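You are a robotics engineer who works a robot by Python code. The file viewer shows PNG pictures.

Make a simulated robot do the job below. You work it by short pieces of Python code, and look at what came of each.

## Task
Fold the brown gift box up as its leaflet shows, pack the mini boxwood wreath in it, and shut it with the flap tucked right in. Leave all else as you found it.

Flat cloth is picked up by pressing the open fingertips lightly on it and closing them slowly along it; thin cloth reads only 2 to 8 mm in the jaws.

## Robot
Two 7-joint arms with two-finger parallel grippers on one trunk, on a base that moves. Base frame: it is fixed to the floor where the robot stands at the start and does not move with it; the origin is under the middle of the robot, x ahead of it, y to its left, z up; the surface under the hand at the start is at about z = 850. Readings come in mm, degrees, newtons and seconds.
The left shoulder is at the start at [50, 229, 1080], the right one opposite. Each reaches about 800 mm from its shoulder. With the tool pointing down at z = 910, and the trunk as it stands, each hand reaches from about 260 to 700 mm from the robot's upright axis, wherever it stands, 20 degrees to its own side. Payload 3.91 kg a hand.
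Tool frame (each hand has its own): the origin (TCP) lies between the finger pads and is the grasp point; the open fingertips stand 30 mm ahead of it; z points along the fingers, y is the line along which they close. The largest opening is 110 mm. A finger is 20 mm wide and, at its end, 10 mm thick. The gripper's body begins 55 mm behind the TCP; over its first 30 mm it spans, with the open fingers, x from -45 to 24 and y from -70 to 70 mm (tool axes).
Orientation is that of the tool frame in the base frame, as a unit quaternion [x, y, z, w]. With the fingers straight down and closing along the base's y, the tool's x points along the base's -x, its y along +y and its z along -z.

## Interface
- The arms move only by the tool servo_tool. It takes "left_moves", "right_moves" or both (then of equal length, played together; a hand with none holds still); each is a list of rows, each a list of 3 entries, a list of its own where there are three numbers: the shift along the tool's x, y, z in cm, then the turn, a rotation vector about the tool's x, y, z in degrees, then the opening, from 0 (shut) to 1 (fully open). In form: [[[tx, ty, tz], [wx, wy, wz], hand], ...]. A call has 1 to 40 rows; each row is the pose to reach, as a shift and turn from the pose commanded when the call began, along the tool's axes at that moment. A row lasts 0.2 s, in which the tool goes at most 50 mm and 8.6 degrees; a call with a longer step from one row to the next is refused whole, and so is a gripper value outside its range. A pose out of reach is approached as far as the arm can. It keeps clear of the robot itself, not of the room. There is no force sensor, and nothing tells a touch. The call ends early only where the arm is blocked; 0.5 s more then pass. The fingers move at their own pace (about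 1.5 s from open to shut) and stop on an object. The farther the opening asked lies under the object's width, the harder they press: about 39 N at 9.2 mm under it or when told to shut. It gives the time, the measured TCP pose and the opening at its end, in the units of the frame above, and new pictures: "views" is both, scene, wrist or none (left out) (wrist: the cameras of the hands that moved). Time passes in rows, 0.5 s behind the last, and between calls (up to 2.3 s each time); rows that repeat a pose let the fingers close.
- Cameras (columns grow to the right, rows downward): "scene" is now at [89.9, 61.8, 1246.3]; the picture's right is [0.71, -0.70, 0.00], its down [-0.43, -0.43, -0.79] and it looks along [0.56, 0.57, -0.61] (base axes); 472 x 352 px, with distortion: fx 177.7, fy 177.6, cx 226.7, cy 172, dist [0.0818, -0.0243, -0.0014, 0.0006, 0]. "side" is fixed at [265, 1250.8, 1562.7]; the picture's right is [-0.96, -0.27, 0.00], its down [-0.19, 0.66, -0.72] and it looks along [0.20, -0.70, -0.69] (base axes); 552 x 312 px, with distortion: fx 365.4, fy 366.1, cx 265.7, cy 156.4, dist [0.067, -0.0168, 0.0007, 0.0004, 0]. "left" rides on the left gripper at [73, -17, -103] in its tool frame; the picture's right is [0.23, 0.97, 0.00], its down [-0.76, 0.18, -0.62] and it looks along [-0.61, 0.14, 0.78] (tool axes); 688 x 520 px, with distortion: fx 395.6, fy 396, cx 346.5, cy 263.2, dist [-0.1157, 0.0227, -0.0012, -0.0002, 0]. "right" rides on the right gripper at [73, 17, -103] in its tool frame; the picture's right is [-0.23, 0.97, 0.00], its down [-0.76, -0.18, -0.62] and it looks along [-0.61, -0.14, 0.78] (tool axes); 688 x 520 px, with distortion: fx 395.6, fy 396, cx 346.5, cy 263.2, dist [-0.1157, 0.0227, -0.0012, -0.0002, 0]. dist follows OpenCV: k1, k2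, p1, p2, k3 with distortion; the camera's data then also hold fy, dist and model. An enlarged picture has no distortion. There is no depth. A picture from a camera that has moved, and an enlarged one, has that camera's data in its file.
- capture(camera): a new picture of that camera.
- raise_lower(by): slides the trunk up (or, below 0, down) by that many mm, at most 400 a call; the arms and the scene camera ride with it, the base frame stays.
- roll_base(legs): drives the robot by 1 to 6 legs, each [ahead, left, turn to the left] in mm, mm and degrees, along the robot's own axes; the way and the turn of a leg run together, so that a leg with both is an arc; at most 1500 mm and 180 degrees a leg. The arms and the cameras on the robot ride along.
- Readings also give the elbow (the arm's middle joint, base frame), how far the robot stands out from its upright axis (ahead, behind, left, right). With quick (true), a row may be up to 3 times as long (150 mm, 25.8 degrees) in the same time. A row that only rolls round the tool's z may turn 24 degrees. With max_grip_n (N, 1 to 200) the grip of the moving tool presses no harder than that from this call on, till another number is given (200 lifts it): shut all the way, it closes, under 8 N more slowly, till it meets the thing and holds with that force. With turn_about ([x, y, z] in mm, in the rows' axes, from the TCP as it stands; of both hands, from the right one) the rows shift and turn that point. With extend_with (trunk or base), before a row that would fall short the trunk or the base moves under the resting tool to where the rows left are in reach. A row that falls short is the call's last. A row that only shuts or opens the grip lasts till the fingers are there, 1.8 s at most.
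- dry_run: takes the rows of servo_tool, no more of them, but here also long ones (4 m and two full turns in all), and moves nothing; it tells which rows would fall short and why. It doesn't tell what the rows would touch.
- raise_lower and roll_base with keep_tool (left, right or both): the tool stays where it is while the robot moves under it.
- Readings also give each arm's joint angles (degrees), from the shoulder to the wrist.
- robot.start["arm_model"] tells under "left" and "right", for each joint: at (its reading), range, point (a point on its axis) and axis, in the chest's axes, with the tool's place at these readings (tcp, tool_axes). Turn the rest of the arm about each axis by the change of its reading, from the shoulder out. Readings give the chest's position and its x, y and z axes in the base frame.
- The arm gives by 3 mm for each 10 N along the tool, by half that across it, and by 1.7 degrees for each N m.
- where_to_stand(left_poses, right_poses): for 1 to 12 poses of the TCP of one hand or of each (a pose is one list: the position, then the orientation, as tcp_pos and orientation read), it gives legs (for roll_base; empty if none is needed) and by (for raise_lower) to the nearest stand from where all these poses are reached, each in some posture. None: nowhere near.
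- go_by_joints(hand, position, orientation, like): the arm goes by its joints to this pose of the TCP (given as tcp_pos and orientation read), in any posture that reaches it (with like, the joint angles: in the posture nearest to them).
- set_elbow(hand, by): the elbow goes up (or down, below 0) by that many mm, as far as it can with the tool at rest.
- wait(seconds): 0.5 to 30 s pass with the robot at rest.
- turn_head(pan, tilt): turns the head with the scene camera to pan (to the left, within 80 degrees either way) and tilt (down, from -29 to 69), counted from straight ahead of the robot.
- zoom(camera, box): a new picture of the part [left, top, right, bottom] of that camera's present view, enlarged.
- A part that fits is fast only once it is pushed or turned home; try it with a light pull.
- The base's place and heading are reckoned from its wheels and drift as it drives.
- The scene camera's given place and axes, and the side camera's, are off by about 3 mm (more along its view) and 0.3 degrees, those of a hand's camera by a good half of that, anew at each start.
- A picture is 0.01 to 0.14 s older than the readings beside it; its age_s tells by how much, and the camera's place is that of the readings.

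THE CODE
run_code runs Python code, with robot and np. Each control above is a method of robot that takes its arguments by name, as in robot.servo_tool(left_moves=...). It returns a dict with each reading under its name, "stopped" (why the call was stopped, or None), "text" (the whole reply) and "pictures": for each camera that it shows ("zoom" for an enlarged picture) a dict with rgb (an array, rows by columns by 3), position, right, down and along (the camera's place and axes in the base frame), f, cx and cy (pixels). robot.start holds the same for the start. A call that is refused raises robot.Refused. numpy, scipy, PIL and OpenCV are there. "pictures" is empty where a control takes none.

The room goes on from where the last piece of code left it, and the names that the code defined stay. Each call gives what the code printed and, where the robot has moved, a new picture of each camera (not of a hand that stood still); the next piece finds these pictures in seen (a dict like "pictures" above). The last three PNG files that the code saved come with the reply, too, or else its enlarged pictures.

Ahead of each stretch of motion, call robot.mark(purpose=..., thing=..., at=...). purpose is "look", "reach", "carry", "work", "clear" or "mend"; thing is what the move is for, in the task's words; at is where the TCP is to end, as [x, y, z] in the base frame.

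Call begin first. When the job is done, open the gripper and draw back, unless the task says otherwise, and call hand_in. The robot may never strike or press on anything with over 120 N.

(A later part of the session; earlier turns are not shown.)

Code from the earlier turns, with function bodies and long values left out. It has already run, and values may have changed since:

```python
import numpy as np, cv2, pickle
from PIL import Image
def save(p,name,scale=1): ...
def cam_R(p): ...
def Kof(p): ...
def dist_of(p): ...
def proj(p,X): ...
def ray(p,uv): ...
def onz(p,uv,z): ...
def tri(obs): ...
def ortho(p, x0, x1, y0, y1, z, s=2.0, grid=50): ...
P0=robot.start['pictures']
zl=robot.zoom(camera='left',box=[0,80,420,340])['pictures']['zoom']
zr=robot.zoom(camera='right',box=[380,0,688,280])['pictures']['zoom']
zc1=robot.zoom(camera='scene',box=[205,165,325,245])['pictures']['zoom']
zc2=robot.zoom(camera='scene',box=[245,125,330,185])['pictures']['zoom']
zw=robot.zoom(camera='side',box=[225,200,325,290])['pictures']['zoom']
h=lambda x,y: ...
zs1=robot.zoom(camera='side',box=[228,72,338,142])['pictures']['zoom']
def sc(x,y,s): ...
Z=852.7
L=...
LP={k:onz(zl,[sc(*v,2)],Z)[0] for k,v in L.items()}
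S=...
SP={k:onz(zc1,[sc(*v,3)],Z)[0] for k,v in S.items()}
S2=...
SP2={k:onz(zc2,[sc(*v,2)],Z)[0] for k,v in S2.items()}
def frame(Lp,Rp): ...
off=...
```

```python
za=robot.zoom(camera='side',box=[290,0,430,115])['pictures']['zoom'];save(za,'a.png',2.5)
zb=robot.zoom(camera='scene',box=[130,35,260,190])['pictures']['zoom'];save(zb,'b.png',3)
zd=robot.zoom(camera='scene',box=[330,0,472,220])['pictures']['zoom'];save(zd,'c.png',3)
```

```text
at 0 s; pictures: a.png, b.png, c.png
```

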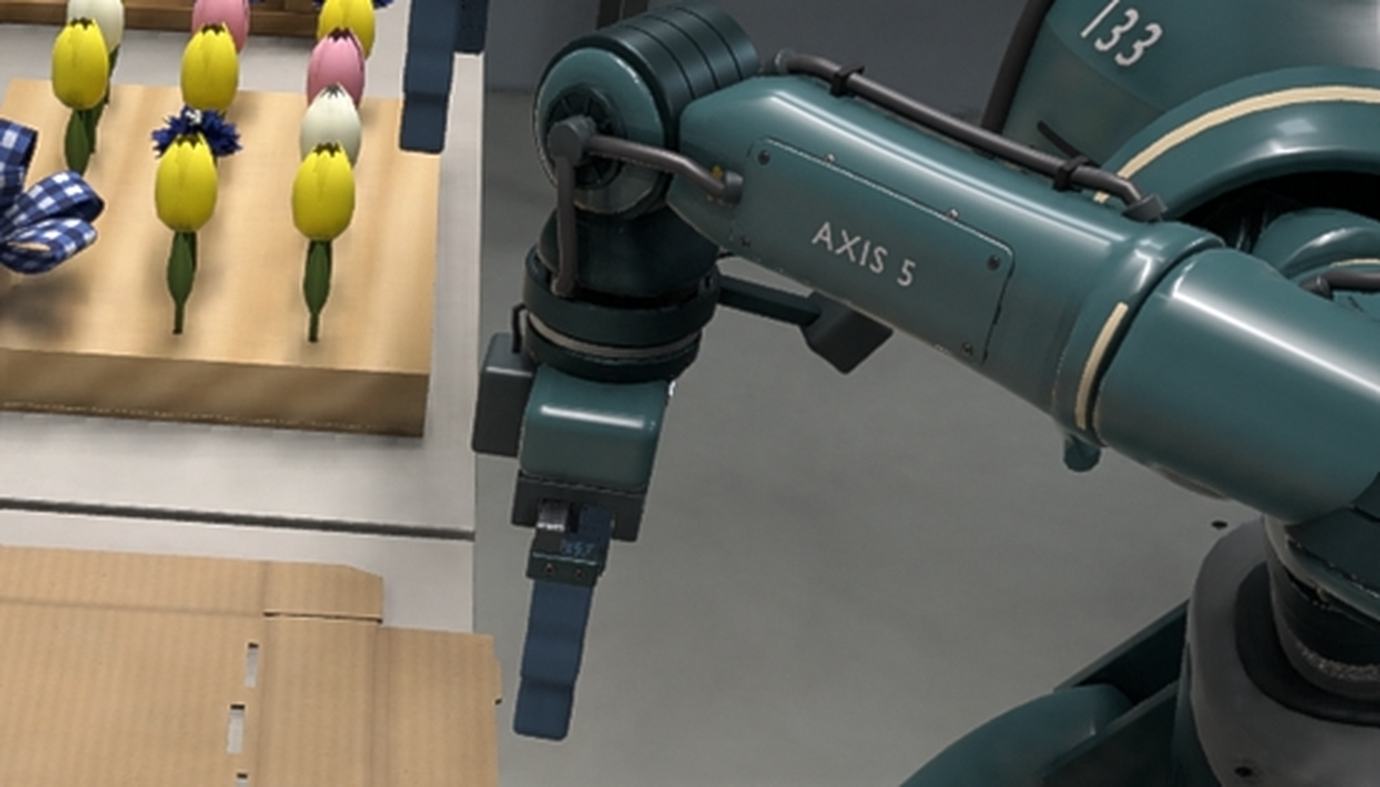

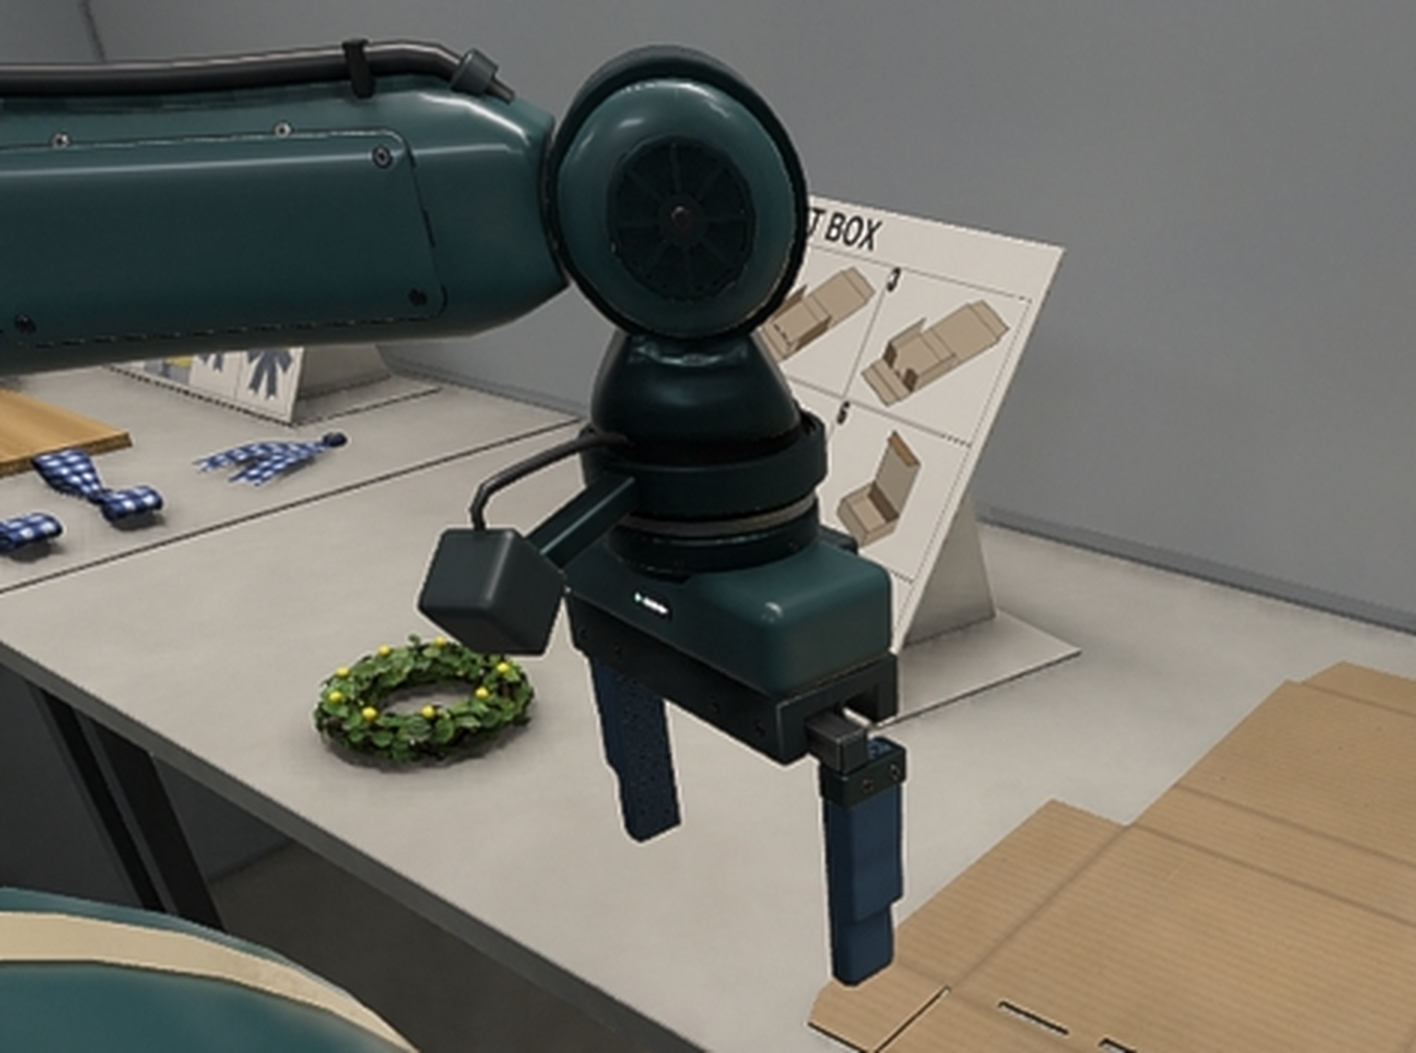

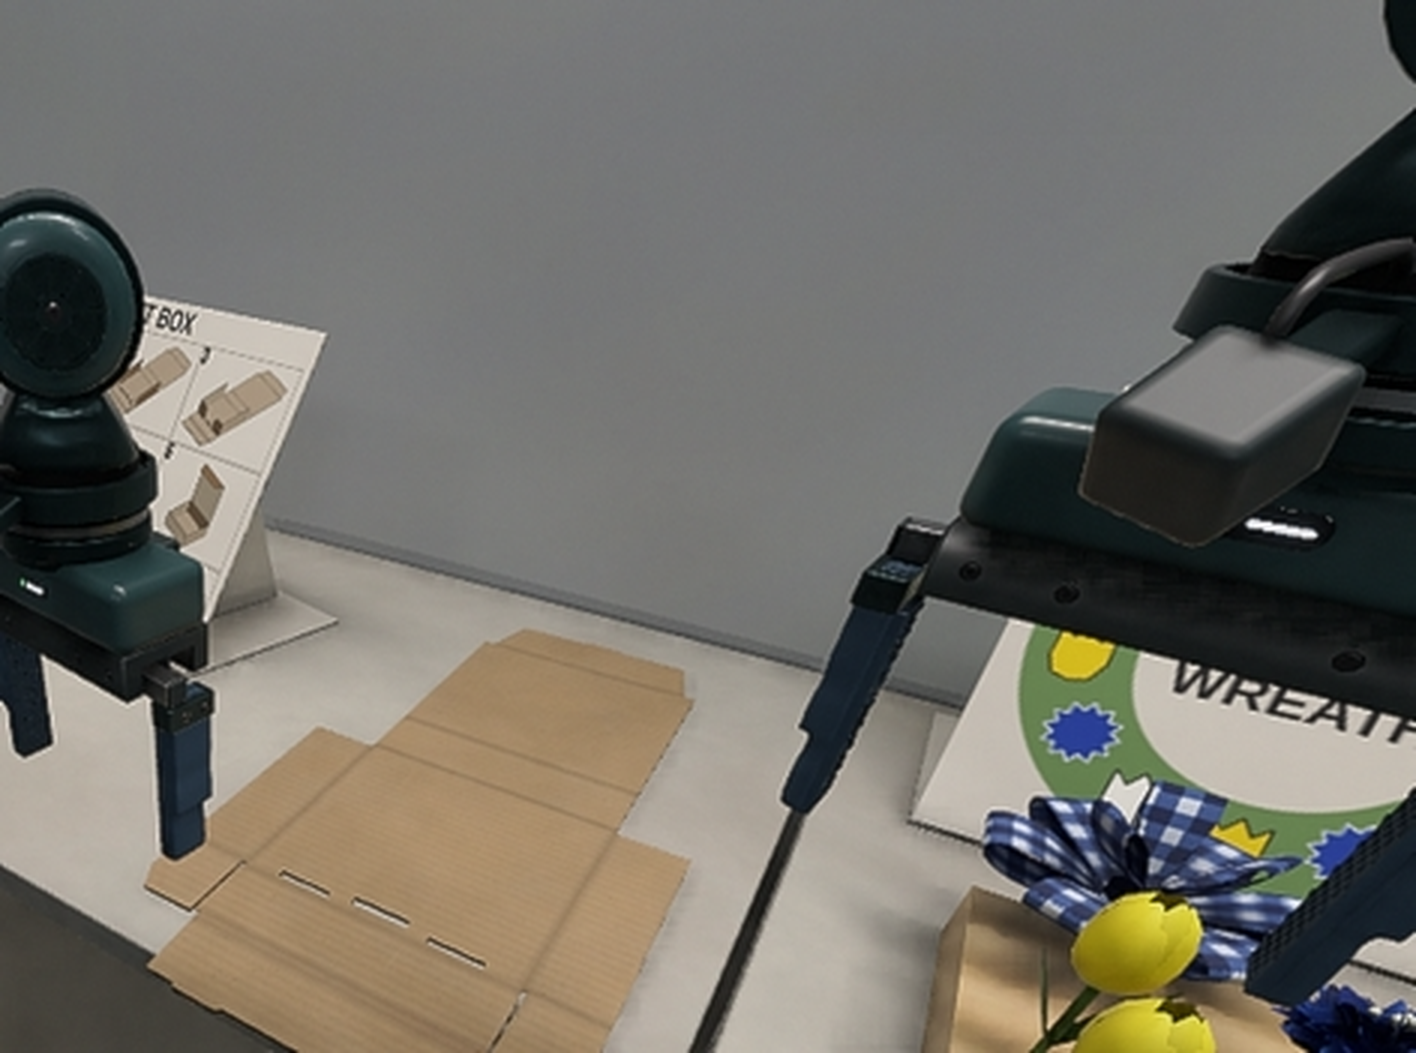

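```python
from scipy.spatial.transform import Rotation as Rot, Slerp
from scipy.optimize import least_squares
AM=robot.start['arm_model']
def T(R=np.eye(3),p=(0,0,0)):
    M=np.eye(4);M[:3,:3]=R;M[:3,3]=p;return M
def rot_about(axis,pt,deg):
    a=np.array(axis,float);a/=np.linalg.norm(a)
    R=Rot.from_rotvec(a*np.radians(deg)).as_matrix();pt=np.array(pt,float)
    return T(R,pt-R@pt)
def trans(*p): return T(p=p if len(p)==3 else p[0])
def app(M,P): return np.atleast_2d(P)@M[:3,:3].T+M[:3,3]
inv=np.linalg.inv
def pose_of(r,h): return T(Rot.from_quat(r[h+'_orientation']).as_matrix(),r[h+'_tcp_pos'])
def chest_of(r): return T(np.array(r['chest axes']).T,r['chest position'])
def fk(h,q,full=False):
    m=AM[h];M=np.eye(4);pts=[];axs=[]
    for i in range(7):
        pts.append(app(M,m['point'][i])[0]);axs.append(M[:3,:3]@np.array(m['axis'][i]))
        M=M@rot_about(m['axis'][i],m['point'][i],q[i]-m['at'][i])
    R0=Rot.from_matrix(np.array(m['tool_axes']).T).as_matrix()
    E=M@T(R0,m['tcp'])
    return (E,np.array(pts),np.array(axs)) if full else E
def toolpose(p,z,x=None,y=None):
    z=np.array(z,float);z/=np.linalg.norm(z)
    if x is not None:
        x=np.array(x,float);x-=z*(x@z);x/=np.linalg.norm(x);y=np.cross(z,x)
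    else:
        y=np.array(y,float);y-=z*(y@z);y/=np.linalg.norm(y);x=np.cross(y,z)
    return T(np.c_[x,y,z],p)
def boxv(lo,hi): return np.array([[x,y,z] for x in (lo[0],hi[0]) for y in (lo[1],hi[1]) for z in (lo[2],hi[2])],float)
def cyl(r,z0,z1,n=10): return np.array([[r*np.cos(a),r*np.sin(a),z] for a in np.linspace(0,2*np.pi,n,endpoint=False) for z in (z0,z1)])
def hand_parts(h,gap):
    g=gap/2;s=-1 if h=='left' else 1
    P={}
    for n,sg in (('f+',1),('f-',-1)):
        P[n+'tip']=boxv((-10,sg*g,6),(10,sg*(g+10),30))
        P[n+'base']=boxv((-11,sg*g,-58),(11,sg*(g+15),6))
    P['body']=boxv((-24,-58,-105),(24,58,-55))
    P['side']=boxv((-45,-22,-115),(-24,22,-65))
    P['wrist']=cyl(38,-160,-105)
    P['joint']=np.r_[cyl(45,-210,-170),cyl(25,-228,-160)]
    a=np.array([-0.61,-0.14*s,0.78]);r=np.array([-0.23*s,0.97,0]);d=np.cross(a,r)
    c=np.array([73,17*s,-103.])
    P['cam']=np.array([c+r*i+d*j+a*k for i in (-14,14) for j in (-14,14) for k in (-28,2)])
    P['stalk']=np.r_[boxv((30,s*5-7,-140),(36,s*5+7,-128)),boxv((70,s*17-7,-128),(76,s*17+7,-116))]
    return P
from scipy.spatial import ConvexHull
def draw_hull(im,p,V,col,s=1):
    c=(V-np.array(p['position']))@np.array(p['along'])
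    if c.min()<5: return
    uv=(proj(p,V)+.5)*s-.5
    hh=cv2.convexHull(uv.astype(np.float32)).reshape(-1,2)
    cv2.polylines(im,[np.round(hh*8).astype(np.int32)],True,col,1,cv2.LINE_AA,3)
def big(p,s): return np.array(Image.fromarray(p['rgb']).resize((int(p['rgb'].shape[1]*s),int(p['rgb'].shape[0]*s)),Image.LANCZOS))
R0=robot.start
for p,n,s in ((za,'a.png',2.5),(zb,'b.png',3),(zl,'c.png',2)):
    im=big(p,s)
    for k,V in hand_parts('left',110).items(): draw_hull(im,p,app(pose_of(R0,'left'),V),(255,255,0),s)
    save(im,n)
print(np.round(chest_of(R0)@fk('left',R0['left_joint angles']),2))
```

```text
[[-1.00000e+00  0.00000e+00  0.00000e+00  3.02940e+02]
 [ 0.00000e+00  1.00000e+00  0.00000e+00  3.68980e+02]
 [-0.00000e+00  0.00000e+00 -1.00000e+00  1.00822e+03]
 [ 0.00000e+00  0.00000e+00  0.00000e+00  1.00000e+00]]
at 0 s; pictures: a.png, b.png, c.png
```

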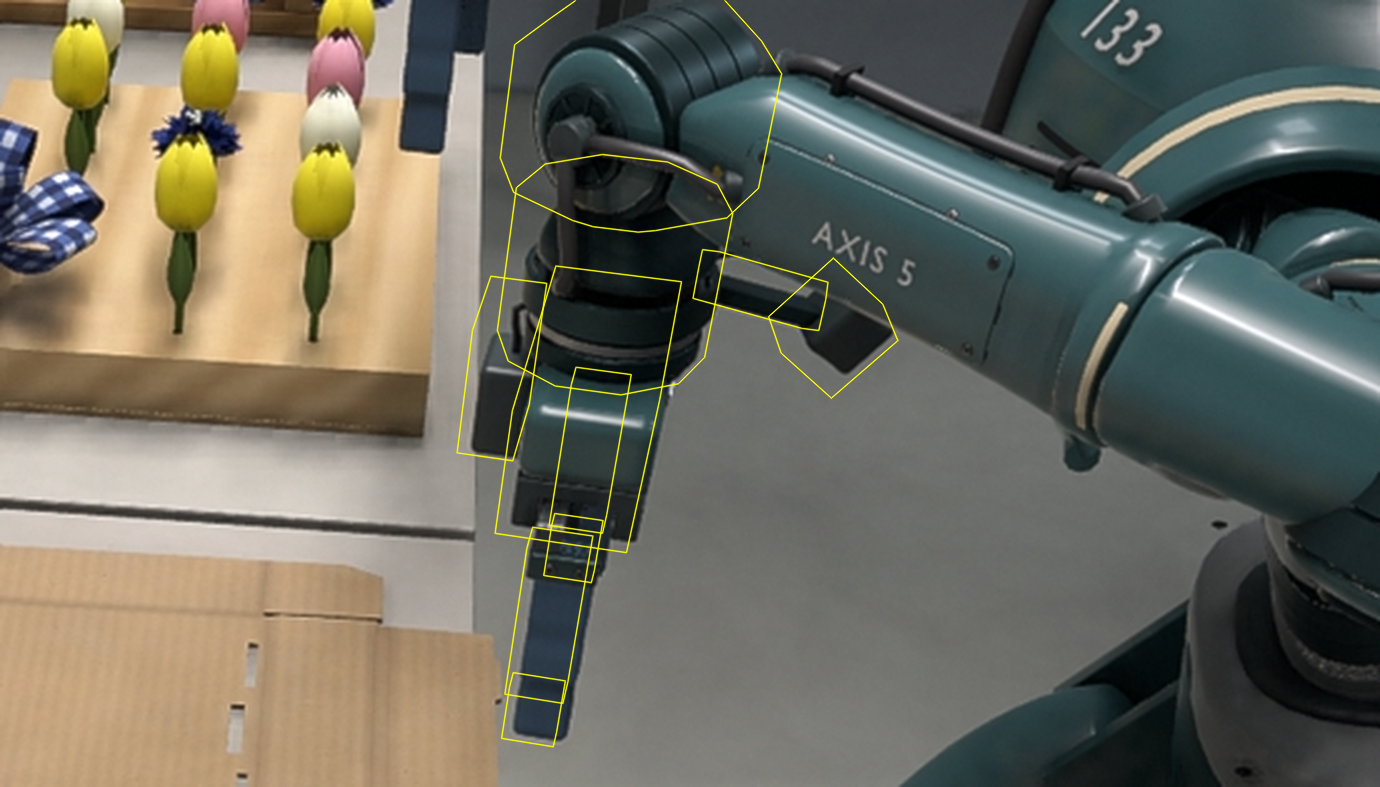

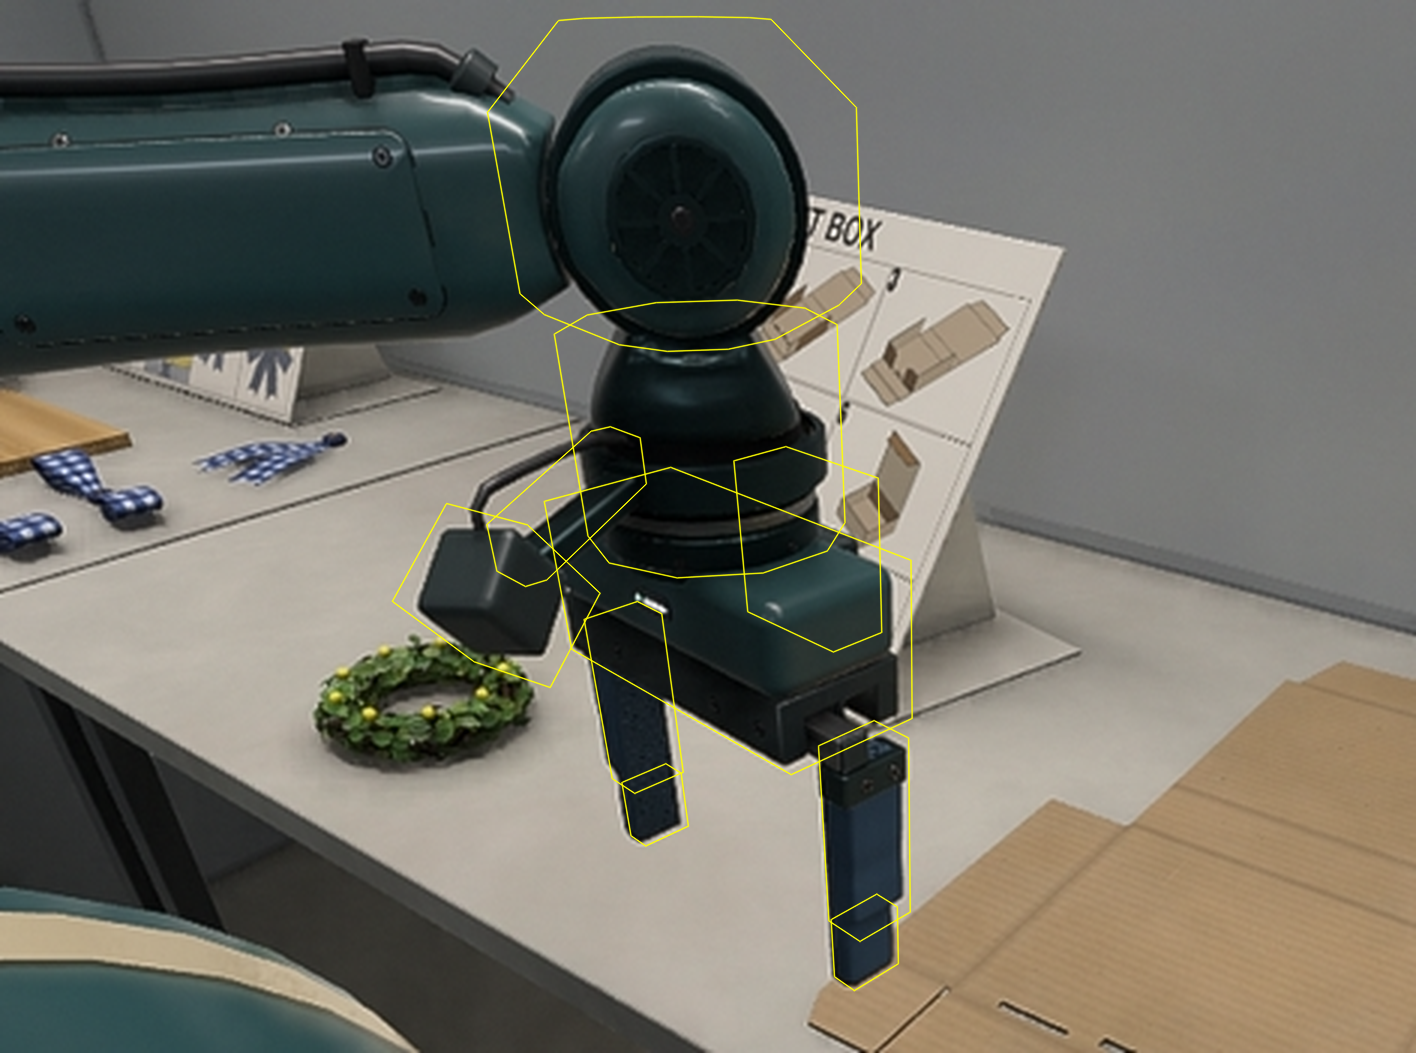

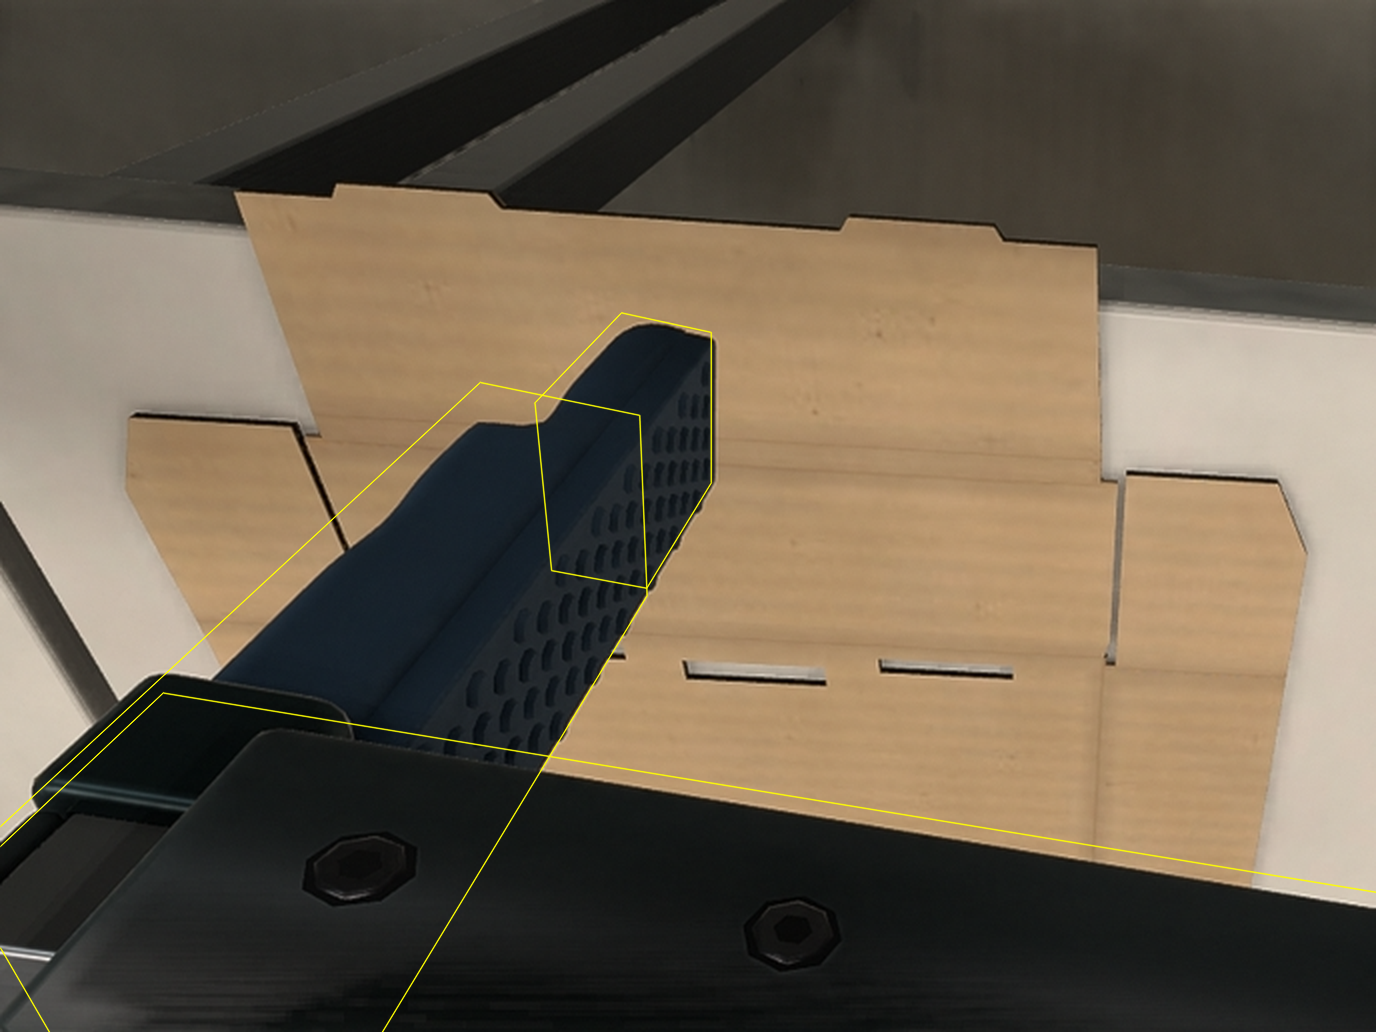

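```python
from scipy.optimize import nnls
def cdist(A,B):
    # distance between convex hulls (0 if overlapping)
    D=(A[:,None,:]-B[None,:,:]).reshape(-1,3)
    M=np.r_[D.T,np.full((1,len(D)),1e3)]
    w,_=nnls(M,np.array([0,0,0,1e3]),maxiter=2000)
    return np.linalg.norm(D.T@w/w.sum())
def mindist(PA,PB,skip=lambda a,b:False,lim=60):
    best=(lim,None,None)
    for a,A in PA.items():
        la,ha=A.min(0),A.max(0)
        for b,B in PB.items():
            if skip(a,b): continue
            g=np.maximum(0,np.maximum(la-B.max(0),B.min(0)-ha))
            if np.linalg.norm(g)>=best[0]: continue
            d=cdist(A,B)
            if d<best[0]: best=(round(d,1),a,b)
    return best
TH=2.7
DIM=dict(W=96.,D=183.,fw=54.,st=6.7,iw=49.6,bk=54.,lid=172.,fl=51.)
def box_frames(a):
    g=lambda k:a.get(k,0.)
    F={'base':np.eye(4)}
    F['sL']=rot_about((1,0,0),(0,96,0),g('sL'));F['sR']=rot_about((-1,0,0),(0,-96,0),g('sR'))
    F['eL']=F['sL']@rot_about((0,1,0),(2.5,0,0),g('eL'));F['eR']=F['sR']@rot_about((0,1,0),(2.5,0,0),g('eR'))
    F['fw']=rot_about((0,1,0),(0,0,0),g('fw'))
    F['st']=F['fw']@rot_about((0,1,0),(-54,0,0),g('st'))
    F['iw']=F['st']@rot_about((0,1,0),(-60.7,0,0),g('iw'))
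    F['bk']=rot_about((0,-1,0),(183,0,0),g('bk'))
    F['lid']=F['bk']@rot_about((0,-1,0),(237,0,0),g('lid'))
    F['fl']=F['lid']@rot_about((0,-1,0),(409,0,0),g('fl'))
    return F
mir=lambda P:[(u,-v) for u,v in P]
POLY={'base':[(0,-96),(183,-96),(183,96),(0,96)],
 'sL':[(2.5,96),(180,96),(180,147.3),(2.5,147.3)],
 'eL':[(2.5,99.5),(2.5,147),(-37,146.7),(-56.2,136.8),(-56.2,99.5)],
 'fw':[(0,-97.4),(0,97.4),(-54,97.4),(-54,-97.4)],
 'st':[(-54,-93.3),(-54,93.3),(-60.7,93),(-60.7,-93)],
 'iw':[(-60.7,-93),(-60.7,93),(-110.4,90.5),(-110.4,70.5),(-113.4,68.7),(-113.4,37.5),(-110.4,35.8),(-110.4,-35.8),(-113.4,-37.5),(-113.4,-68.7),(-110.4,-70.5),(-110.4,-90.5)],
 'bk':[(183,-96),(237,-96),(237,96),(183,96)],
 'lid':[(237,-96),(409,-96.5),(409,96.5),(237,96)],
 'fl':[(409,-87),(460,-75),(460,-17),(463,-16),(463,16),(460,17),(460,75),(409,87)]}
POLY['sR']=mir(POLY['sL']);POLY['eR']=mir(POLY['eL'])
def box_parts(B,a):
    F=box_frames(a)
    return {k:app(B@F[k],np.array([(u,v,w) for u,v in P for w in (-TH/2,TH/2)])) for k,P in POLY.items()}
def Bpose(x,y,ang,z=851.4): return T(Rot.from_euler('z',ang,degrees=True).as_matrix(),(x,y,z))
def hand_world(h,M,gap): return {k:app(M,V) for k,V in hand_parts(h,gap).items()}
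def draw_box(im,p,B,a,s=1,col=(0,255,255),w=TH/2,only=None):
    F=box_frames(a)
    for k,P in POLY.items():
        if only and k not in only: continue
        P=np.array([(u,v,w) for u,v in P]);P=np.r_[P,P[:1]]
        Q=np.concatenate([np.linspace(P[i],P[i+1],8) for i in range(len(P)-1)])
        X=app(B@F[k],Q);ok=((X-p['position'])@np.array(p['along']))>10
        n=(X-p['position'])@cam_R(p).T; ok&=(np.abs(n[:,:2]/n[:,2:]).max(1)<1.6)
        uv=(proj(p,X)+.5)*s-.5
        for i in range(len(Q)-1):
            if ok[i] and ok[i+1]: cv2.line(im,tuple(np.round(uv[i]*8).astype(int).tolist()),tuple(np.round(uv[i+1]*8).astype(int).tolist()),col,1,cv2.LINE_AA,3)
def ik_step(h,q,M,wmid=0.02,iters=30):
    lo,hi=np.array(AM[h]['range']).T;q=np.array(q,float)
    for it in range(iters):
        E,pts,axs=fk(h,q,True)
        e=np.r_[(M[:3,3]-E[:3,3])/200,Rot.from_matrix(M[:3,:3]@E[:3,:3].T).as_rotvec()]
        J=np.r_[np.cross(axs,E[:3,3]-pts).T/200,axs.T]
        Jp=J.T@np.linalg.inv(J@J.T+1e-4*np.eye(6))
        g=np.exp(-(q-lo)/12)-np.exp(-(hi-q)/12)
        dq=Jp@e+((np.eye(7)-Jp@J)@g*0.15 if it<iters-8 else 0)
        dq=np.degrees(dq);dq*=min(1,15/max(1e-9,np.abs(dq).max()))
        q=np.clip(q+dq,lo,hi)
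        if it>3 and np.abs(dq).max()<0.05: break
    E=fk(h,q)
    return q,np.linalg.norm(M[:3,3]-E[:3,3]),np.degrees(Rot.from_matrix(M[:3,:3]@E[:3,:3].T).magnitude())
def interp(A,B,t):
    r=Rot.from_matrix(A[:3,:3].T@B[:3,:3]).as_rotvec()
    return T(A[:3,:3]@Rot.from_rotvec(r*t).as_matrix(),A[:3,3]*(1-t)+B[:3,3]*t)
def pdiff(A,B): return np.linalg.norm(A[:3,3]-B[:3,3]),np.degrees(Rot.from_matrix(A[:3,:3].T@B[:3,:3]).magnitude())
def track(h,q,C,keys,names=None,show=True):
    lo,hi=np.array(AM[h]['range']).T
    prev=C@fk(h,q);out=[]
    for i,M in enumerate(keys):
        d,a=pdiff(prev,M);n=max(1,int(np.ceil(max(d/40,a/10))));worst=0
        for t in np.linspace(0,1,n+1)[1:]:
            q,e1,e2=ik_step(h,q,inv(C)@interp(prev,M,t),iters=14);worst=max(worst,e1,e2)
        prev=M;out.append(q)
        el=app(C,fk(h,q,True)[1][3])[0]
        if show: print(h[0],names[i] if names else i,np.round(q).astype(int),'margin',int(min((q-lo).min(),(hi-q).min())),'err',round(worst,1),'elbow',el.round())
    return out
def ear_grip(side,phi,tipu=-24,tipv=116):
    s=1 if side=='L' else -1;c,sn=np.cos(np.radians(phi)),np.sin(np.radians(phi))
    z=np.array([c,-s*sn,0]);tip=np.array([tipu,s*tipv,0])
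    return toolpose(tip-30*z,z,x=(-sn,-s*c,0))
# offline, in the box frame; robot 400 mm from the edge, edge at u=-3
for phi in (55,65,75):
    gl,gr=ear_grip('L',phi),ear_grip('R',phi)
    tab={'table':boxv((-3,-800,-40),(600,800,-1.4))}
    print('phi',phi,'table',mindist(hand_world('left',gl,30),tab))
    for sa in (90,100,110,120):
        F=box_frames(dict(sL=sa,sR=sa));print(' walls',sa,mindist(hand_world('left',F['eL']@gl,3),hand_world('right',F['eR']@gr,3)))
    for ea in (30,60,75,90,105,120):
        a=dict(sL=88,sR=88,eL=ea);F=box_frames(a);HL=hand_world('left',F['eL']@gl,3)
        print(' ear',ea,mindist(HL,hand_world('right',F['eR']@gr,3)),mindist(HL,box_parts(np.eye(4),a),lambda a,b:b=='eL'))
```

```text
phi 55 table (np.float64(12.8), 'f+tip', 'table')
 walls 90 (60, None, None)
 walls 100 (np.float64(27.6), 'body', 'body')
 walls 110 (np.float64(0.0), 'body', 'body')
 walls 120 (np.float64(0.0), 'body', 'body')
 ear 30 (np.float64(29.9), 'cam', 'body') (np.float64(13.2), 'f+tip', 'fw')
 ear 60 (np.float64(0.0), 'cam', 'f+base') (np.float64(13.8), 'f+tip', 'fw')
 ear 75 (np.float64(9.3), 'cam', 'side') (np.float64(14.0), 'f+tip', 'fw')
 ear 90 (np.float64(19.9), 'body', 'body') (np.float64(14.1), 'f+tip', 'base')
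 ear 105 (np.float64(33.3), 'body', 'body') (np.float64(13.4), 'f-tip', 'sL')
 ear 120 (60, None, None) (np.float64(8.8), 'f-tip', 'sL')
phi 65 table (np.float64(11.9), 'f+tip', 'table')
 walls 90 (60, None, None)
 walls 100 (np.float64(23.2), 'joint', 'joint')
 walls 110 (np.float64(0.0), 'body', 'body')
 walls 120 (np.float64(0.0), 'body', 'body')
 ear 30 (np.float64(38.1), 'cam', 'body') (np.float64(14.7), 'f+tip', 'fw')
 ear 60 (np.float64(0.0), 'cam', 'body') (np.float64(15.3), 'f+tip', 'fw')
 ear 75 (np.float64(2.0), 'cam', 'side') (np.float64(15.5), 'f+tip', 'fw')
 ear 90 (np.float64(32.9), 'cam', 'side') (np.float64(15.7), 'f-tip', 'base')
 ear 105 (np.float64(34.4), 'body', 'body') (np.float64(12.5), 'f-tip', 'sL')
 ear 120 (np.float64(48.8), 'body', 'body') (np.float64(8.0), 'f-tip', 'sL')
phi 75 table (np.float64(2.1), 'side', 'table')
 walls 90 (60, None, None)
 walls 100 (np.float64(19.0), 'joint', 'joint')
 walls 110 (np.float64(0.0), 'body', 'body')
 walls 120 (np.float64(0.0), 'body', 'body')
 ear 30 (np.float64(47.5), 'cam', 'body') (np.float64(16.2), 'f-tip', 'sL')
 ear 60 (np.float64(0.0), 'cam', 'body') (np.float64(15.7), 'f-tip', 'sL')
 ear 75 (np.float64(0.0), 'cam', 'body') (np.float64(15.6), 'f-tip', 'sL')
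 ear 90 (np.float64(25.7), 'cam', 'side') (np.float64(15.5), 'f-tip', 'sL')
 ear 105 (np.float64(47.4), 'body', 'body') (np.float64(11.9), 'f-tip', 'sL')
 ear 120 (np.float64(48.7), 'body', 'body') (np.float64(7.5), 'f-tip', 'sL')
at 0 s; pictures: none, as the robot has not moved
```

```python
def down_pose(p,yaw=0):
    return T(Rot.from_euler('z',yaw,degrees=True).as_matrix()@np.diag([-1.,1,-1]),p)
def wall_hold(side,u=150,h=28,lean=0,wall=90):
    # fingers straddle a side wall from above; pose for the flat blank, to be carried by the wall's frame
    s=1 if side=='L' else -1;c,sn=np.cos(np.radians(lean)),np.sin(np.radians(lean))
    z=np.array([sn,-s*c,0]);tip=np.array([u,s*(96+h),0])
    return toolpose(tip-30*z,z,x=(-c,-s*sn,0))
phi=62
gl,gr=ear_grip('L',phi),ear_grip('R',phi)
for d in (380,440):
    print('--- d',d)
    C=trans(-d-3,0,1080-851.4)
    FR=lambda **a:box_frames(a)
    keys=[gr@trans(0,0,-50),gr]+[FR(sR=x)['eR']@gr for x in (30,60,90,118,90)]+[FR(sR=90)['sR']@wall_hold('R'),FR(sR=90)['eR']@gr]+[FR(sR=88,eR=x)['eR']@gr for x in (40,80,120)]
    track('right',R0['right_joint angles'],C,keys)
    keys=[down_pose((255,25,30)),down_pose((158,25,30)),gl@trans(0,0,-50)@trans(0,0,0),gl]+[FR(sL=x)['eL']@gl for x in (30,60,90,118,90)]+[FR(sL=88,eL=x)['eL']@gl for x in (40,80,120)]+[FR(sL=90)['sL']@wall_hold('L')]
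    track('left',R0['left_joint angles'],C,keys)
print(mindist(hand_world('right',FR(sR=120)['eR']@gr,3),hand_world('left',down_pose((158,25,30)),110)))
for e in (90,105,120,130): print(e,mindist(hand_world('left',FR(sL=88,eL=e)['eL']@gl,3),hand_world('right',FR(sR=90)['sR']@wall_hold('R',160),3)))
```

```text
--- d 380
r 0 [-33  57  -2 125 152 -34 -21] margin 11 err 0.0 elbow [-410. -487.   74.]
r 1 [-19  52 -14 125 138 -28  -9] margin 19 err 0.0 elbow [-380. -469.   37.]
r 2 [ 113   73 -147  140  153   10   -8] margin 0 err 2.6 elbow [-234. -523.  252.]
r 3 [ 151   19 -147  144  164   30   15] margin 0 err 160.4 elbow [-174. -318.  480.]
r 4 [ 169  -23 -147  141  161    9   57] margin 0 err 127.4 elbow [-261.  -98.  501.]
r 5 [ 145  -18 -134  126  102  -54  108] margin 5 err 40.0 elbow [-156. -122.  460.]
r 6 [ 133   18 -132  140   70  -56  123] margin 3 err 0.0 elbow [-105. -311.  423.]
r 7 [ 108   19 -115   77  112  -76   52] margin 31 err 0.0 elbow [ -47. -314.  314.]
r 8 [ 117   28 -118  140   67  -73  115] margin 3 err 0.0 elbow [ -78. -361.  348.]
r 9 [ 112   15 -111  125   83  -87  148] margin 18 err 0.0 elbow [ -49. -292.  336.]
r 10 [ 115    6 -116  105  105  -88  170] margin 2 err 0.0 elbow [ -47. -245.  350.]
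r 11 [ 129   -9 -144   88  147  -74  172] margin 0 err 0.9 elbow [ -86. -168.  407.]
l 0 [-66 147  61  58 118 -72  45] margin 0 err 273.3 elbow [-83. 383. 329.]
l 1 [-66 147  64  79 112 -70  59] margin 0 err 239.7 elbow [-83. 383. 330.]
l 2 [-33  58  -2 125 154 -33 -23] margin 9 err 175.7 elbow [-407.  491.   78.]
l 3 [-19  52 -14 125 139 -27 -10] margin 19 err 0.0 elbow [-379.  471.   39.]
l 4 [ 112   73 -147  140  153   10   -8] margin 0 err 2.2 elbow [-234.  523.  251.]
l 5 [ 151   19 -147  144  164   30   15] margin 0 err 160.7 elbow [-174.  318.  480.]
l 6 [ 169  -23 -147  141  161    9   57] margin 0 err 127.6 elbow [-261.   98.  501.]
l 7 [ 145  -18 -134  126  102  -54  108] margin 5 err 40.1 elbow [-156.  122.  460.]
l 8 [ 133   18 -132  140   70  -56  123] margin 3 err 0.0 elbow [-105.  311.  423.]
l 9 [ 119   12 -117  125   87  -80  149] margin 18 err 0.0 elbow [-61. 276. 370.]
l 10 [ 118    5 -119  105  107  -85  169] margin 3 err 0.0 elbow [-54. 237. 364.]
l 11 [ 129   -9 -144   88  147  -74  172] margin 0 err 0.7 elbow [-86. 168. 407.]
l 12 [ 103   21 -107   77  104  -81   53] margin 33 err 0.0 elbow [-43. 323. 289.]
--- d 440
r 0 [-14  57 -14 116 151 -33 -15] margin 13 err 0.0 elbow [-415. -487.   56.]
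r 1 [ -3  50 -22 115 137 -29  -4] margin 26 err 0.0 elbow [-385. -463.   24.]
r 2 [ 41  71 -63 129  73 -20  67] margin 14 err 0.0 elbow [-310. -517.  147.]
r 3 [ 56  57 -63 135  56 -66  83] margin 8 err 0.0 elbow [-235. -479.  134.]
r 4 [ 77  36 -80 129  55 -98  88] margin 14 err 0.0 elbow [-136. -394.  173.]
r 5 [ 100   13 -107  116   70 -104   95] margin 10 err 0.0 elbow [ -91. -280.  278.]
r 6 [ 102   35 -105  129   64  -80   99] margin 14 err 0.0 elbow [-132. -390.  278.]
r 7 [  97   13 -100   55  100  -87   41] margin 28 err 0.0 elbow [ -88. -279.  261.]
r 8 [ 106   34 -109  129   65  -77  100] margin 14 err 0.0 elbow [-133. -386.  295.]
r 9 [ 106   18 -108  115   78  -91  136] margin 24 err 0.0 elbow [-102. -308.  303.]
r 10 [ 108    7 -112   92   98  -94  160] margin 12 err 0.0 elbow [ -95. -250.  315.]
r 11 [ 115   -3 -133   72  131  -88  172] margin 0 err 1.4 elbow [-107. -199.  347.]
l 0 [-66 147  59  46 122 -73  37] margin 0 err 340.7 elbow [-143.  383.  329.]
l 1 [-66 147  62  66 116 -71  50] margin 0 err 303.4 elbow [-143.  383.  330.]
l 2 [-10  63 -21 116 164 -31 -26] margin 0 err 220.4 elbow [-401.  502.   80.]
l 3 [ -2  52 -25 115 142 -27  -7] margin 22 err 0.0 elbow [-381.  469.   32.]
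l 4 [ 49  72 -72 129  72 -17  70] margin 14 err 0.0 elbow [-304.  519.  160.]
l 5 [ 63  58 -70 135  56 -63  85] margin 8 err 0.0 elbow [-231.  483.  153.]
l 6 [ 81  36 -84 129  56 -96  90] margin 14 err 0.0 elbow [-134.  395.  188.]
l 7 [ 101   13 -108  116   70 -103   95] margin 11 err 0.0 elbow [-91. 279. 282.]
l 8 [ 102   35 -106  129   64  -80   99] margin 14 err 0.0 elbow [-132.  389.  281.]
l 9 [ 104   19 -106  115   78  -92  136] margin 23 err 0.0 elbow [-101.  310.  297.]
l 10 [ 107    8 -112   92   98  -95  160] margin 12 err 0.0 elbow [-95. 251. 313.]
l 11 [ 115   -3 -133   72  131  -88  172] margin 0 err 1.5 elbow [-107.  200.  347.]
l 12 [  99   12 -104   55  104  -85   41] margin 30 err 0.0 elbow [-89. 277. 270.]
(60, None, None)
90 (np.float64(35.0), 'joint', 'cam')
105 (np.float64(17.3), 'joint', 'cam')
120 (np.float64(11.9), 'cam', 'body')
130 (np.float64(7.9), 'cam', 'body')
at 0 s; pictures: none, as the robot has not moved
```

```python
cmd={h:pose_of(R0,h) for h in ('left','right')}
opn={'left':1.,'right':1.}
last=R0
def row(h,M,g):
    D=inv(cmd[h])@M
    return [[float(x) for x in D[:3,3]/10],[float(x) for x in np.degrees(Rot.from_matrix(D[:3,:3]).as_rotvec())],float(g)]
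def dry(h,keys,g=0.3,show=True):
    r=robot.dry_run(**{h+'_moves':[row(h,M,g) for M in keys]})
    if show: print(r['text'])
    return r
for d in (420,470):
    Bv=Bpose(d+3,0,0)
    keys=[gr@trans(0,0,-50),gr]+[FR(sR=x)['eR']@gr for x in (30,60,90,118,90)]+[FR(sR=88,eR=x)['eR']@gr for x in (40,80,120)]
    r=dry('right',[Bv@k for k in keys])
    keys=[down_pose((255,25,130)),down_pose((255,25,30)),down_pose((158,25,30)),down_pose((80,125,100)),gl@trans(0,0,-50)@trans(0,0,0),gl]+[FR(sL=x)['eL']@gl for x in (30,60,90,118,90)]+[FR(sL=88,eL=x)['eL']@gl for x in (40,80,120)]
    r=dry('left',[Bv@k for k in keys])
print(r.keys())
```

```text
every row is in reach
left hand would fall short: row 1, 2, 3, 4, 5, 6, 7, 8, 9, 10, 11, 12, 13, 14 (row 1: joint 1, 2 at its end (1 is at the shoulder); short by 221.0 mm and 0.0 degrees; the last pose is in reach with the trunk moved by 50.0 mm; with extend_with the robot looks for a place from which the rows are in reach)
every row is in reach
left hand would fall short: row 1, 2, 3, 4, 5, 6, 7, 8, 9, 10, 11, 12, 13, 14 (row 1: joint 1, 2 at its end (1 is at the shoulder); short by 260.0 mm and 0.0 degrees; the last pose is in reach with the trunk moved by 50.0 mm; with extend_with the robot looks for a place from which the rows are in reach)
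dict_keys(['stopped', 'text', 'left hand would fall short', 'pictures'])
at 0 s; pictures: scene, side
```

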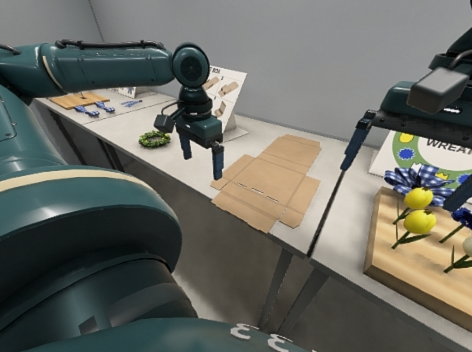

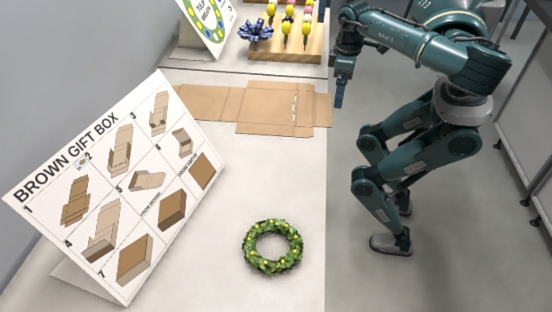

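```python
print(onz(P0['side'],[(497,148),(551,215),(410,255),(370,245),(520,60)],0).round())
save(ortho(P0['side'],-1000,600,-800,1200,0,0.5,200),'a.png')
for u0,v0 in ((110,-20),(120,-15),(130,-15)):
  print(u0,[mindist(hand_world('left',FR(sL=s)['eL']@gl,3),hand_world('right',down_pose((u0,v0,30)),110)) for s in (90,110,125)])
d=430
C=trans(-d-3,0,1080-851.4)
qs=track('right',R0['right_joint angles'],C,[down_pose((217,-15,80)),down_pose((217,-15,30)),down_pose((120,-15,30))])
qs=track('left',[-10,55,-15,118,145,-30,-12],C,[gl@trans(0,0,-60),gl])
```

```text
[[ -647.  -793.     0.]
 [ -821.  -309.     0.]
 [ -137.   140.     0.]
 [   49.   138.     0.]
 [ -985. -2004.     0.]]
110 [(60, None, None), (np.float64(55.1), 'side', 'cam'), (np.float64(55.3), 'side', 'cam')]
120 [(60, None, None), (60, None, None), (60, None, None)]
130 [(60, None, None), (60, None, None), (60, None, None)]
r 0 [ 95 -16 -99   7 102 -92  23] margin 5 err 24.3 elbow [ -91. -124.  250.]
r 1 [  90  -16 -100    7  101  -88   23] margin 5 err 23.4 elbow [ -91. -124.  225.]
r 2 [  66  -23 -105    2   94 -103  -77] margin 0 err 211.3 elbow [-132.  -90.  109.]
l 0 [-21  53  -5 118 144 -37 -10] margin 19 err 0.0 elbow [-430.  477.   47.]
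l 1 [ -7  48 -18 117 133 -30  -1] margin 26 err 0.0 elbow [-389.  457.   18.]
at 0 s; pictures: a.png
```

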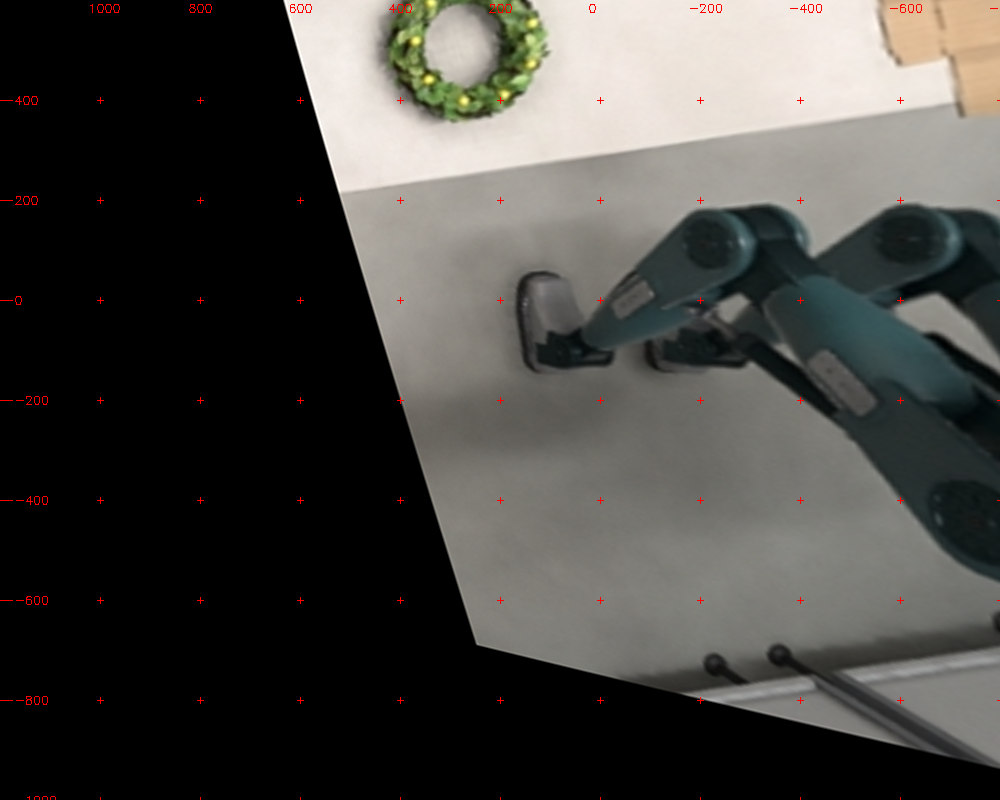

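```python
def press_pose(u,v,h,yaw=0,tilt=0):
    R=Rot.from_euler('z',yaw,degrees=True).as_matrix()@Rot.from_euler('y',-tilt,degrees=True).as_matrix()@np.diag([-1.,1,-1])
    M=T(R);low=app(M,boxv((-10,0,0),(10,0,30)))[:,2].min();tip=app(M,(0,0,30))[0]
    M[:3,3]=(u-tip[0],v-tip[1],h-low);return M
d=420;Bv=Bpose(d+3,0,0)
pp=lambda u,h:press_pose(u,-25,h,20,12)
print(pp(105,0).round(2))
print([mindist(hand_world('left',FR(sL=s)['eL']@gl,3),hand_world('right',pp(105,0),90)) for s in (90,110,125)])
r=dry('right',[Bv@k for k in [pp(202,60),pp(202,0),pp(105,0),pp(105,80),gr@trans(0,0,-60),gr]+[FR(sR=x)['eR']@gr for x in (30,60,90,118,90)]+[FR(sR=88,eR=x)['eR']@gr for x in (40,80,120)]])
keys=[gl@trans(0,0,-60),gl]+[FR(sL=x)['eL']@gl for x in (30,60,90,118,90)]+[FR(sL=90)['sL']@wall_hold('L',160),FR(sL=90)['eL']@gl]+[FR(sL=88,eL=x)['eL']@gl for x in (40,80,120)]
r=dry('left',[Bv@k for k in keys])
```

```text
[[-9.200e-01 -3.400e-01  2.000e-01  9.914e+01]
 [-3.300e-01  9.400e-01  7.000e-02 -2.713e+01]
 [-2.100e-01  0.000e+00 -9.800e-01  3.142e+01]
 [ 0.000e+00  0.000e+00  0.000e+00  1.000e+00]]
[(60, None, None), (np.float64(45.8), 'body', 'cam'), (np.float64(29.5), 'side', 'cam')]
every row is in reach
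left hand would fall short: row 8, 9, 11, 12 (row 8: the arm would meet the other arm; short by 157.0 mm and 22.0 degrees; the last pose is in reach with the trunk moved by 50.0 mm; with extend_with the robot looks for a place from which the rows are in reach)
at 0 s; pictures: scene, side
```

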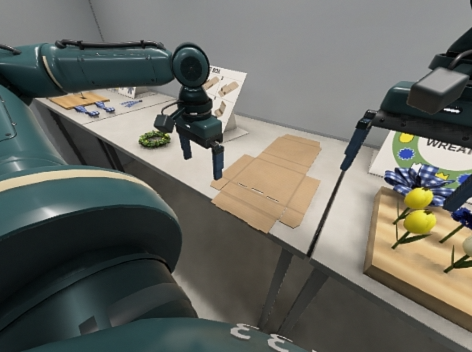

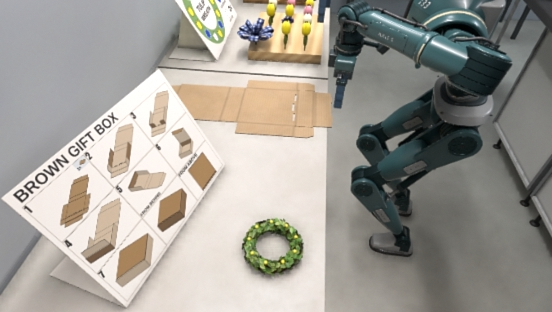

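```python
robot.mark(purpose='reach',thing='brown gift box',at=[330,315,1088])
r=robot.roll_base(legs=[[-57.4,217.2,8.2]])
r=robot.turn_head(pan=0,tilt=48)
print(r['text'])
last=r
```

```text
time: 4.1
left_tcp_pos: [174.9, 623.4, 1007.5]
left_orientation: [-0.073, 0.997, 0.0, 0.0]
left_finger_gap: 110.0
left_joint angles: [13.4, 108.4, 1.9, 126.0, 113.7, -91.8, 34.5]
left_elbow: [-99.7, 737.7, 1178.6]
right_tcp_pos: [332.1, 316.6, 1087.4]
right_orientation: [-0.072, 0.997, 0.0, 0.0]
right_finger_gap: 110.0
right_joint angles: [101.2, 2.3, -66.6, 79.4, 97.5, -115.2, 81.1]
right_elbow: [309.1, 48.0, 1146.5]
trunk travel left (down, up): [-300.0, 203.0]
robot x, y, heading: [-72.4, 213.4, 8.4]
stands out: [460.0, 295.0, 595.0, 295.0]
chest position: [-73.7, 215.8, 1081.0]
chest axes: [[0.9895, 0.1446, 0.0], [-0.1446, 0.9895, 0.0], [0.0, 0.0, 1.0]]
head pan, tilt: [0.1, 48.0]
at 4 s; pictures: scene, right, left, side
```

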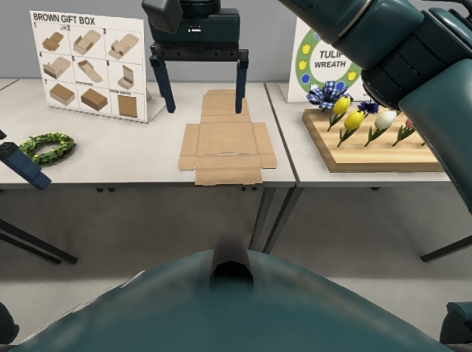

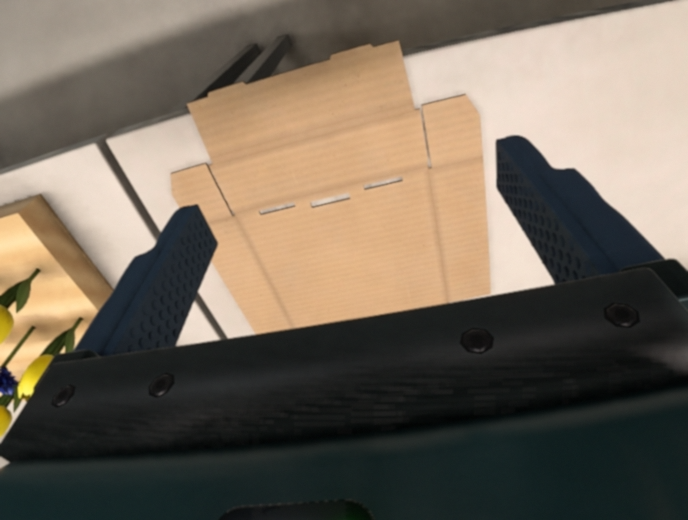

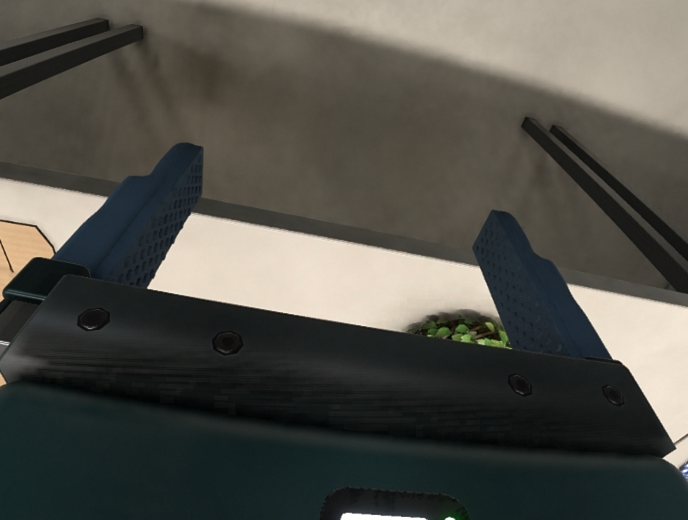

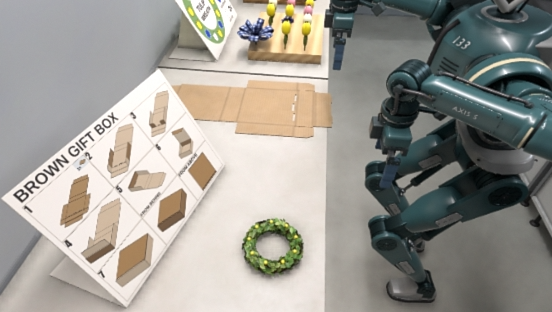

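```python
def Z(cam,box): return robot.zoom(camera=cam,box=[int(b) for b in box])['pictures']['zoom']
B0=Bpose(438.3,287,9.5)
z1=Z('right',[150,20,510,300]);im=big(z1,2);draw_box(im,z1,B0,{},2);save(im,'a.png')
z2=Z('scene',[170,85,290,195]);im=big(z2,3);draw_box(im,z2,B0,{},3);save(im,'b.png')
z3=Z('scene',[25,8,165,125]);save(z3,'c.png',3)
```

```text
at 4 s; pictures: a.png, b.png, c.png
```

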